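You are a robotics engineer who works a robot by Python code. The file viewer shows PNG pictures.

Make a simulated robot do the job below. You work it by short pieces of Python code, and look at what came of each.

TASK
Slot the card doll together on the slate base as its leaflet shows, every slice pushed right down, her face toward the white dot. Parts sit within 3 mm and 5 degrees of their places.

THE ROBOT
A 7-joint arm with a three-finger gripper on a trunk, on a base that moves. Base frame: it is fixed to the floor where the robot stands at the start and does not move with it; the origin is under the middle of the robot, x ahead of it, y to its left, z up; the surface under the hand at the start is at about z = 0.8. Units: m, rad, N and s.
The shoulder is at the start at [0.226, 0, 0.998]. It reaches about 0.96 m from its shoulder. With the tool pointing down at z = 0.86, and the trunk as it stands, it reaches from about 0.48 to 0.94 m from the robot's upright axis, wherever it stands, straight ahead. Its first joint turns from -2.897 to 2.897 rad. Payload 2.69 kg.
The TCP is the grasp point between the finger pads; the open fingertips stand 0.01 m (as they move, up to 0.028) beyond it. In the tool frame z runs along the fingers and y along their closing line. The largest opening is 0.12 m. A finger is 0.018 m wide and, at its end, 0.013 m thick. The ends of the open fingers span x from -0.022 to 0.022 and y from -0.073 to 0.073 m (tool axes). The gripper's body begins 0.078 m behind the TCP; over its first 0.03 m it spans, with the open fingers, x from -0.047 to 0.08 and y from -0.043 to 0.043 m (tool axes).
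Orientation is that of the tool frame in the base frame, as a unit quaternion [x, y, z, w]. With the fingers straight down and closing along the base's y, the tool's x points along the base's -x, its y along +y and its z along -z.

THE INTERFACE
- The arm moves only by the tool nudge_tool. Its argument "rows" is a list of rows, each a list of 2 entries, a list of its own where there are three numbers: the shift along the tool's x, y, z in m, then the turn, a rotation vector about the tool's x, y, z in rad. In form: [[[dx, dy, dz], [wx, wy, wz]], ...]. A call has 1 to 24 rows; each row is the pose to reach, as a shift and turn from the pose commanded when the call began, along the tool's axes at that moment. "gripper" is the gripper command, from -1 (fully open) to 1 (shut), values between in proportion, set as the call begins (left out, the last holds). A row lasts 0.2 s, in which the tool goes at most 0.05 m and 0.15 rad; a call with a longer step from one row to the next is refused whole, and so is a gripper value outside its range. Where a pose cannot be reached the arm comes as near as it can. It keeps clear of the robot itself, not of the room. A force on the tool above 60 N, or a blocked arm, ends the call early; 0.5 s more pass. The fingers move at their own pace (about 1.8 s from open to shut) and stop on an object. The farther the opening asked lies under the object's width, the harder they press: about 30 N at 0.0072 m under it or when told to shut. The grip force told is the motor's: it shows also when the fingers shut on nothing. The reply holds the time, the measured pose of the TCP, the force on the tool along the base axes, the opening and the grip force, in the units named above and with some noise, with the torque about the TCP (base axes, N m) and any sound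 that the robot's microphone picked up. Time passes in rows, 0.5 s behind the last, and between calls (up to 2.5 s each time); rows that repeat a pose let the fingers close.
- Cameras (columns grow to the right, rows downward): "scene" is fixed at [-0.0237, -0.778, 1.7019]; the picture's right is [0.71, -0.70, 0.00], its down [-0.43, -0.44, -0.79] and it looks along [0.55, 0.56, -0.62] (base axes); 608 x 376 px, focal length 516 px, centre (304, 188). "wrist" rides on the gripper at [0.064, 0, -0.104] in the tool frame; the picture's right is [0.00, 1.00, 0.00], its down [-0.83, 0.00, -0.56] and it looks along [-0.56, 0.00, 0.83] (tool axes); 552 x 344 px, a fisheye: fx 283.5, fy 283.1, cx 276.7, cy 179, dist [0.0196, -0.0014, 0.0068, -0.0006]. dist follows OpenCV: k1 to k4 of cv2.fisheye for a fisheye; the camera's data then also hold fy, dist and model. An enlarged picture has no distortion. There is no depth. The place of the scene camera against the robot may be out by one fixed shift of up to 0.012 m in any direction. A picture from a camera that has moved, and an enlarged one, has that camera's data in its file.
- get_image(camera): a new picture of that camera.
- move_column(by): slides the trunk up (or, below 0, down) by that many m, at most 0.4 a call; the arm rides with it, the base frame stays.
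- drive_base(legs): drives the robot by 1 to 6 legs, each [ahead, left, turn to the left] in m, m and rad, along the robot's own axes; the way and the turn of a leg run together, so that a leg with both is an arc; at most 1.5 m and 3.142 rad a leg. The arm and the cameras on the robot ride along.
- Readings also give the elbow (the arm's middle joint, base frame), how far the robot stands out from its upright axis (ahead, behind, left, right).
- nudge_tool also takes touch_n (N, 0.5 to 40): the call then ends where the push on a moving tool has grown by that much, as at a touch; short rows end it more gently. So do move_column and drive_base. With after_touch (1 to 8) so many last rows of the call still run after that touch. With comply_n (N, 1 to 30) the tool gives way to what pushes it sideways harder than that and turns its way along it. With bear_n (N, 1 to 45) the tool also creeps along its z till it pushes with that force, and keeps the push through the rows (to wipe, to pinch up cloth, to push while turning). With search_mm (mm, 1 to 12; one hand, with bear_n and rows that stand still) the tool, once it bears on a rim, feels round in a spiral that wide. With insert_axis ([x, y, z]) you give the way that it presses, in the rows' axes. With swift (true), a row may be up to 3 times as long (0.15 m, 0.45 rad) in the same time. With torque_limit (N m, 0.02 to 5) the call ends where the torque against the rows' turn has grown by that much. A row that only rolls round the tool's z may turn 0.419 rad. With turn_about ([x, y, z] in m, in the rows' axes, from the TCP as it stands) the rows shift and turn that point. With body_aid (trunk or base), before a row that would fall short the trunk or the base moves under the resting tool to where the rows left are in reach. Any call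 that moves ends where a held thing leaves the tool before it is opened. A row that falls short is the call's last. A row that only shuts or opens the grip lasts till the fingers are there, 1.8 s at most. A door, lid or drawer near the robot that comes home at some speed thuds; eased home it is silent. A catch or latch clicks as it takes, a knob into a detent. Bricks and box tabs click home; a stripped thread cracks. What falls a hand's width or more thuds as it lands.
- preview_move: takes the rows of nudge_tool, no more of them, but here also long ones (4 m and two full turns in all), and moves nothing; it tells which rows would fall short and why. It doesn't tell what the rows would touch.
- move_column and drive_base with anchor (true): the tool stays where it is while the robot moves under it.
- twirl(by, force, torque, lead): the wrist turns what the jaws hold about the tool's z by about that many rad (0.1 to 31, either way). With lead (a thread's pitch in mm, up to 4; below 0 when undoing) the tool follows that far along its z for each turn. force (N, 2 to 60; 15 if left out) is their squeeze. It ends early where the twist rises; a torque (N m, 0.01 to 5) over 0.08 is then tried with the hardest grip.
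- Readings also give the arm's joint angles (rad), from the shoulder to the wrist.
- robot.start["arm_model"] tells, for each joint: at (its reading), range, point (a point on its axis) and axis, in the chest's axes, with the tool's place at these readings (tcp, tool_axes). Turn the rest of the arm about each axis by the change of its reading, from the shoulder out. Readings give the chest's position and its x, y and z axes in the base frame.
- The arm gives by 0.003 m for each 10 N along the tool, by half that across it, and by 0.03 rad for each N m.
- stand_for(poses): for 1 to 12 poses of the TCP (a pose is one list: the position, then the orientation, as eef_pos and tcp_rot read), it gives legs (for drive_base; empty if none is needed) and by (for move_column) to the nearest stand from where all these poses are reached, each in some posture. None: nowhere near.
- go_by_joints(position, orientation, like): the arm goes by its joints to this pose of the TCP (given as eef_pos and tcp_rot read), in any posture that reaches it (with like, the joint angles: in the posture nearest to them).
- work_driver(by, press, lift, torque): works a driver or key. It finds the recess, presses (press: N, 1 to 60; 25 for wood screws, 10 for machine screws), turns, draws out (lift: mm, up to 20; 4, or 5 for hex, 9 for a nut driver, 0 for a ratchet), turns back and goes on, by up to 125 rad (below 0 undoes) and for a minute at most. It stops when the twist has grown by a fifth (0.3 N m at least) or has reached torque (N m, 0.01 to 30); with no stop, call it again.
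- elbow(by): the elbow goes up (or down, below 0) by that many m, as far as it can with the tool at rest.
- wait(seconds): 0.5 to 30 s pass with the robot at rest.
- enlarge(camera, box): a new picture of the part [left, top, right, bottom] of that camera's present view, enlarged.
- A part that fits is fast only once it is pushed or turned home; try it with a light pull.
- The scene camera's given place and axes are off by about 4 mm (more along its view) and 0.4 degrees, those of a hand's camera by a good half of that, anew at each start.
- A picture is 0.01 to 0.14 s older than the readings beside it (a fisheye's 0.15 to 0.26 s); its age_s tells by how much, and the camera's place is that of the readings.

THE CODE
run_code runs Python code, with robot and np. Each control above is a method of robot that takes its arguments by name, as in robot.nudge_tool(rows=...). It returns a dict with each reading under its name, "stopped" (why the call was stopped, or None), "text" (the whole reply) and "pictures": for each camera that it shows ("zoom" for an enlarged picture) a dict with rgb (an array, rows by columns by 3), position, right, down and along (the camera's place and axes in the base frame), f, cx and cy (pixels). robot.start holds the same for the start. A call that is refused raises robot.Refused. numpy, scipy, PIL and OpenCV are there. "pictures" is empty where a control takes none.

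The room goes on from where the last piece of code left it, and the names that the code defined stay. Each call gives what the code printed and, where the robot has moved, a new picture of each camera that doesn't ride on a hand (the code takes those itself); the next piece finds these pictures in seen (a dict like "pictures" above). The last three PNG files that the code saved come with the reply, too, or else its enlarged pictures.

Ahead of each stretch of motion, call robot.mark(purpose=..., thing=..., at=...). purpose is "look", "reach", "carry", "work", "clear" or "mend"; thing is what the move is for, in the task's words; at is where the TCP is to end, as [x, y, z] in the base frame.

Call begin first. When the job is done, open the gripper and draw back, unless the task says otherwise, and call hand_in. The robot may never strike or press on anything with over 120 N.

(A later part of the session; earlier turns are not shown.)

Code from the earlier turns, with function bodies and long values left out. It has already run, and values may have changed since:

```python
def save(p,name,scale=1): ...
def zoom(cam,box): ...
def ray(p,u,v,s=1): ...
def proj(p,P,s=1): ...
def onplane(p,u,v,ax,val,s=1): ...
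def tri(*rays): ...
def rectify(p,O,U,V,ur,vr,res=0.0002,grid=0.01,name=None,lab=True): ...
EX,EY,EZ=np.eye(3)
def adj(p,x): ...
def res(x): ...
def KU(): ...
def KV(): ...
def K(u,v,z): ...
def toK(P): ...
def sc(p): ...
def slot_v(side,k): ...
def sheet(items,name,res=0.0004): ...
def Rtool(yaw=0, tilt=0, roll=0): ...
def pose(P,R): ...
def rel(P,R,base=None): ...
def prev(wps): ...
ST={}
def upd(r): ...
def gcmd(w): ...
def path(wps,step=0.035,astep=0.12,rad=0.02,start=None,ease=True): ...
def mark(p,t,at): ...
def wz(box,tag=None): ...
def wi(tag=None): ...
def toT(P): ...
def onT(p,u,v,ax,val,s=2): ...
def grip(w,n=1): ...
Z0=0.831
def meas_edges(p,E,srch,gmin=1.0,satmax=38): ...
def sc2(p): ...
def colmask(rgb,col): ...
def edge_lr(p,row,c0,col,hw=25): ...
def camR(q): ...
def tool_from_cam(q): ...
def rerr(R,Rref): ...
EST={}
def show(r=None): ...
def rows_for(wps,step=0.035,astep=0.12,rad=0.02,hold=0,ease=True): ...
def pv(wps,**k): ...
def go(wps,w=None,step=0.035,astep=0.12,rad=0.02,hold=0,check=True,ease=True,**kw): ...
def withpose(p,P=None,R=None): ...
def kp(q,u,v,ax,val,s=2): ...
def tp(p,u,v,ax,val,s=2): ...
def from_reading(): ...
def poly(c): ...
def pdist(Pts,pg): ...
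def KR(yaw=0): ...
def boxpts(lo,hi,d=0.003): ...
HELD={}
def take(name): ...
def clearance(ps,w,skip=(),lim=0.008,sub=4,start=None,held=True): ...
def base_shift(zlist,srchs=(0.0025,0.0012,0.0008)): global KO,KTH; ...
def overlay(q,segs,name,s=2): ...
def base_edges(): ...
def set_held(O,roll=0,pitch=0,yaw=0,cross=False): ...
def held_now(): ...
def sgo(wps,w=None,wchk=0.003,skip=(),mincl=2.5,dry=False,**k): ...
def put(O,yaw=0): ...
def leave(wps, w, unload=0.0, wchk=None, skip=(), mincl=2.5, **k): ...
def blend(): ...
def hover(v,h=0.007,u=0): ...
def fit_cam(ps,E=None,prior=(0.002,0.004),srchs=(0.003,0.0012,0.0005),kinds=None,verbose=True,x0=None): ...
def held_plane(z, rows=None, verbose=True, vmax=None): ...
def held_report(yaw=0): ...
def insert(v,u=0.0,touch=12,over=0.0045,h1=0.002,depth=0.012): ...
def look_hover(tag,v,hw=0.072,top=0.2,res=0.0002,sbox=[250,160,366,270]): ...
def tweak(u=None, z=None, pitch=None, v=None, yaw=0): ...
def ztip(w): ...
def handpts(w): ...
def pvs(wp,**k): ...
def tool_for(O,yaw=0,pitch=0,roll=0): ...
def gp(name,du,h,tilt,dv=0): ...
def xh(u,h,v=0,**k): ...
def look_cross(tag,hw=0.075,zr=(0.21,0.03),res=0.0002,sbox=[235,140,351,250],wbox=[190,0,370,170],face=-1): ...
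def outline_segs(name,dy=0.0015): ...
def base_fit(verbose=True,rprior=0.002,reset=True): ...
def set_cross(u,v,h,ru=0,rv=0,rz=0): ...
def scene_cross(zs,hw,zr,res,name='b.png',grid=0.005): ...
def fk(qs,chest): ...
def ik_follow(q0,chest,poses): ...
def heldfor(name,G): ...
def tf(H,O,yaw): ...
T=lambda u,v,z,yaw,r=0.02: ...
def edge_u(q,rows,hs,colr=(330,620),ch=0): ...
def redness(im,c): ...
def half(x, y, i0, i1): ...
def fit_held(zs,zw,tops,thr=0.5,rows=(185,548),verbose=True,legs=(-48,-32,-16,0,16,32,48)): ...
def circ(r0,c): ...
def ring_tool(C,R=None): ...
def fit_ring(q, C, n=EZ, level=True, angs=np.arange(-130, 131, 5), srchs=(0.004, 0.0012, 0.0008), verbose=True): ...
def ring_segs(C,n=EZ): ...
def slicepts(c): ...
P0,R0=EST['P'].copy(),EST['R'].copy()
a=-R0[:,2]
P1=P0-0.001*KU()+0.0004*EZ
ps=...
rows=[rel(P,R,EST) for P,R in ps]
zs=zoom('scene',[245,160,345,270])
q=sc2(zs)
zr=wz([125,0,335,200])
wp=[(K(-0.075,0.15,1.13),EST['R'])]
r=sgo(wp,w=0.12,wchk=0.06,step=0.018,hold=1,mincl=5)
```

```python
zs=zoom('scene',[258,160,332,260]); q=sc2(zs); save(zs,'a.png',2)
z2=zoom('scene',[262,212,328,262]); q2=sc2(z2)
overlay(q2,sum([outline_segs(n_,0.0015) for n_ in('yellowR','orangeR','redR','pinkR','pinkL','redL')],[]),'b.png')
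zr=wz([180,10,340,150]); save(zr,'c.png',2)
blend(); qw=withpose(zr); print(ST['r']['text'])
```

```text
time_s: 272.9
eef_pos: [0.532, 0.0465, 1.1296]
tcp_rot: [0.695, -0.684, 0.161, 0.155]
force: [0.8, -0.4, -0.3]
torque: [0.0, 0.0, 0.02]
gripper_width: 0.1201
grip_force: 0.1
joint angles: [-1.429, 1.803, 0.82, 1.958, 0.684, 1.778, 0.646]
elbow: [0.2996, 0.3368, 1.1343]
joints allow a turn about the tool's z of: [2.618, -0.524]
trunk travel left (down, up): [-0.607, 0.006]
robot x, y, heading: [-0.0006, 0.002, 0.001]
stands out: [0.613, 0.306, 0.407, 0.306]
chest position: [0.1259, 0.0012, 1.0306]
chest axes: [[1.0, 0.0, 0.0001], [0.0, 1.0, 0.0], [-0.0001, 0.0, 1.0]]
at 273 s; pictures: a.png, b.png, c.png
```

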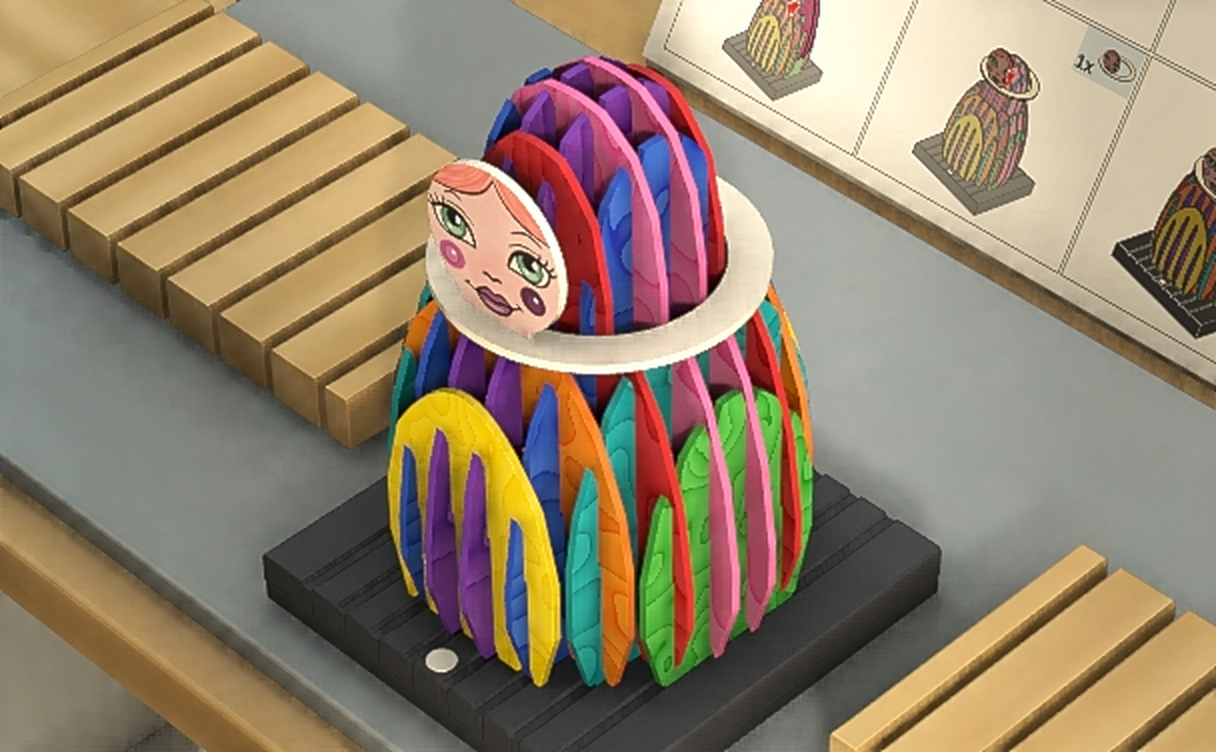

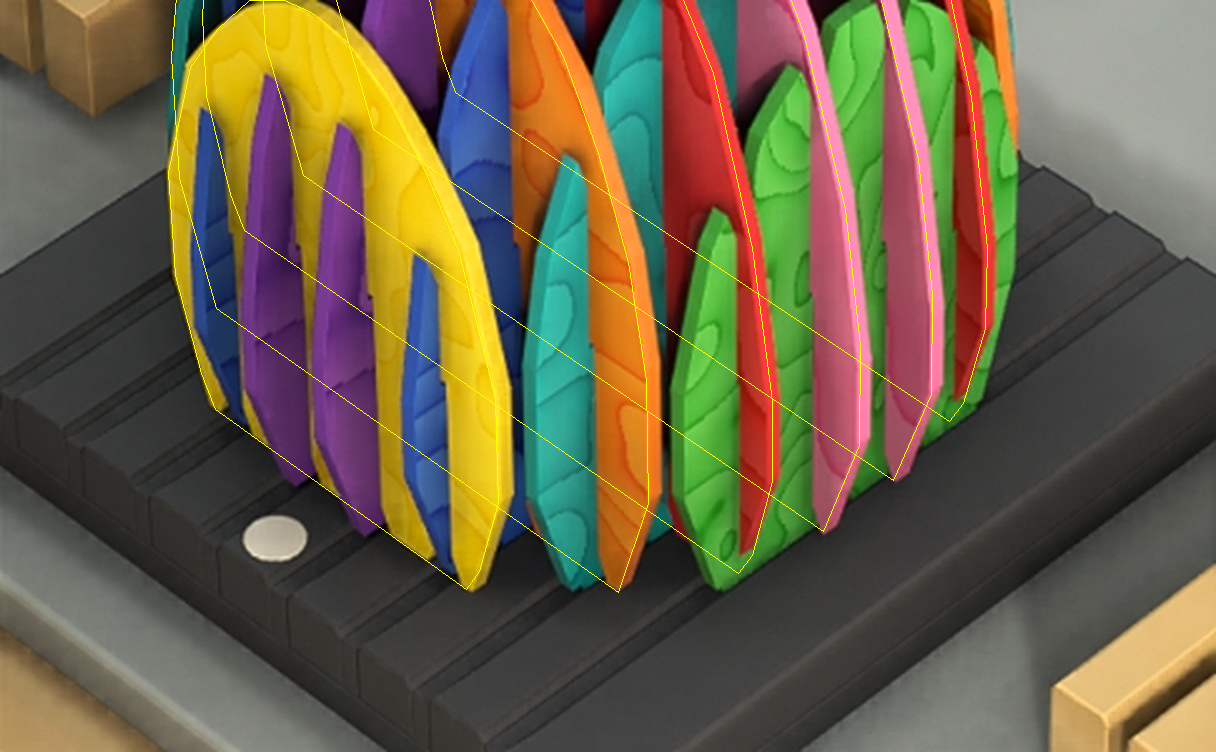

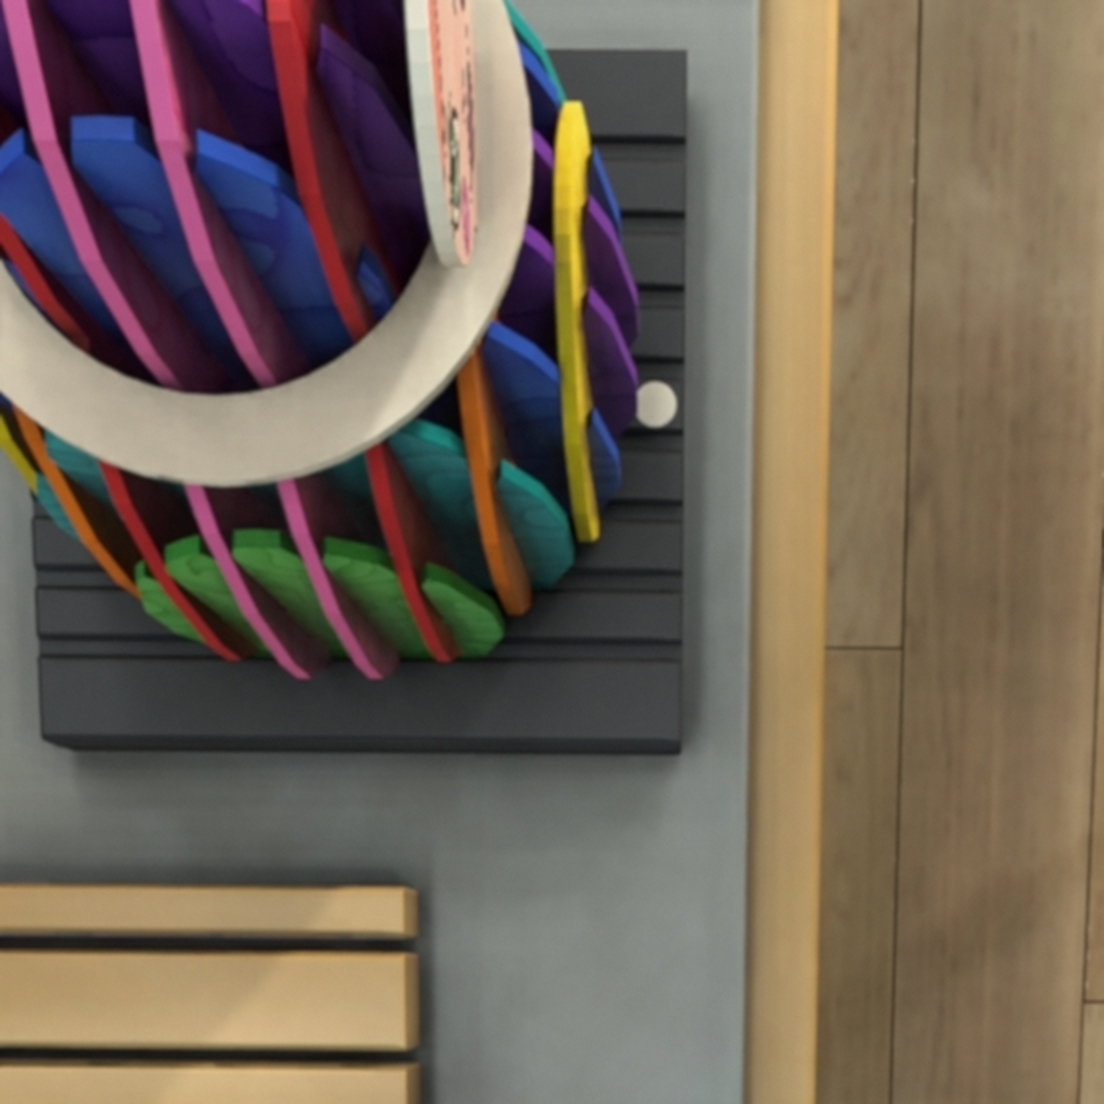

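```python
save(zoom('scene',[345,160,435,235]),'a.png',2)
save(zoom('scene',[60,0,608,340]),'b.png',2)
```

```text
at 273 s; pictures: a.png, b.png
```

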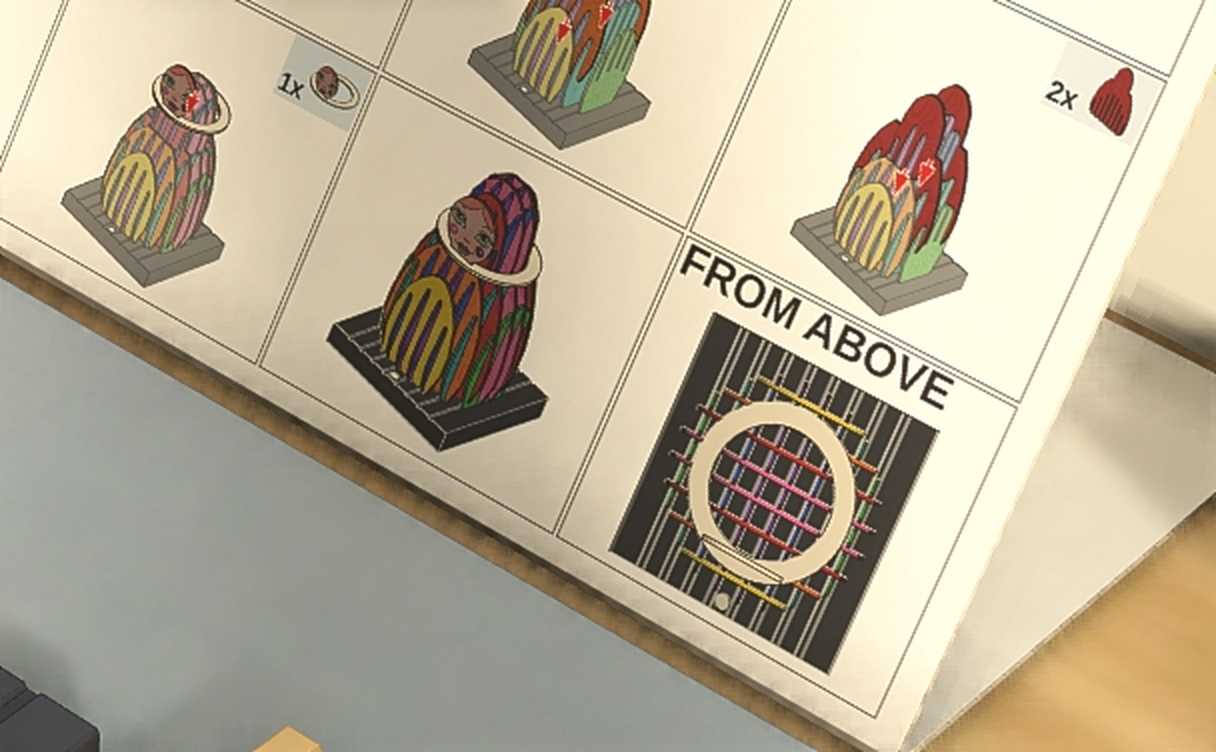

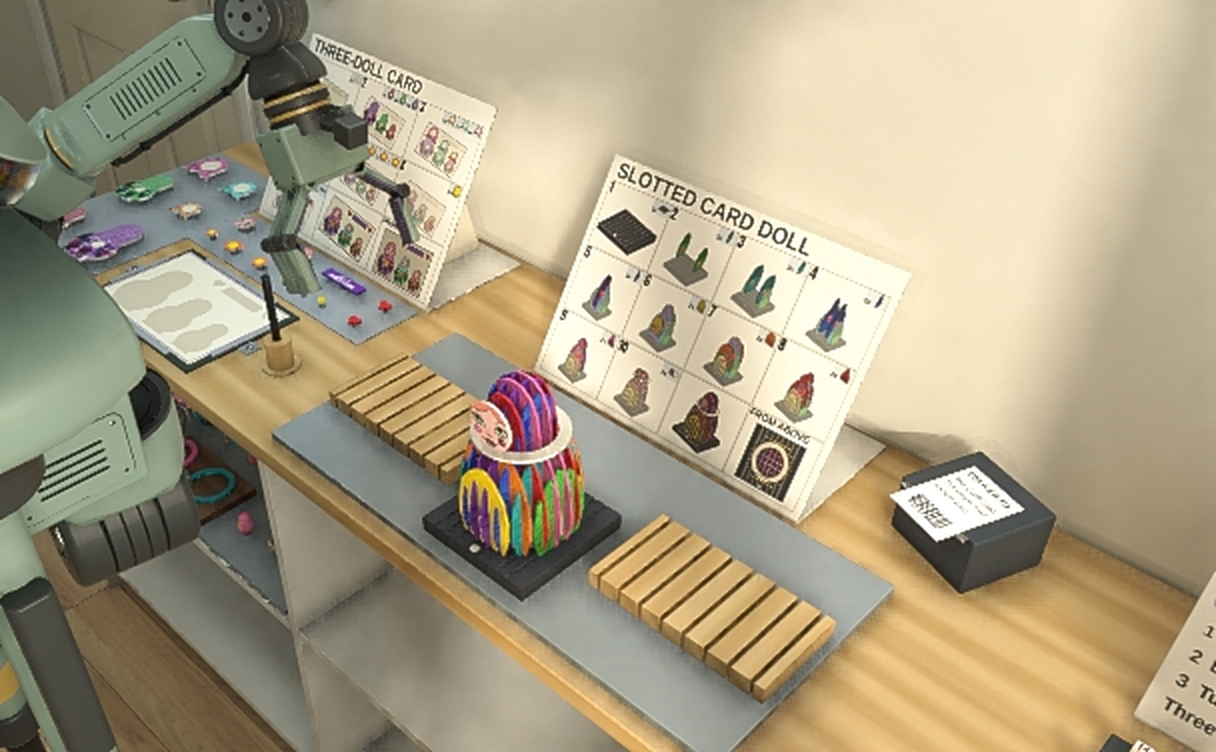

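Request:
hand_in()

```text
Handed in.
```

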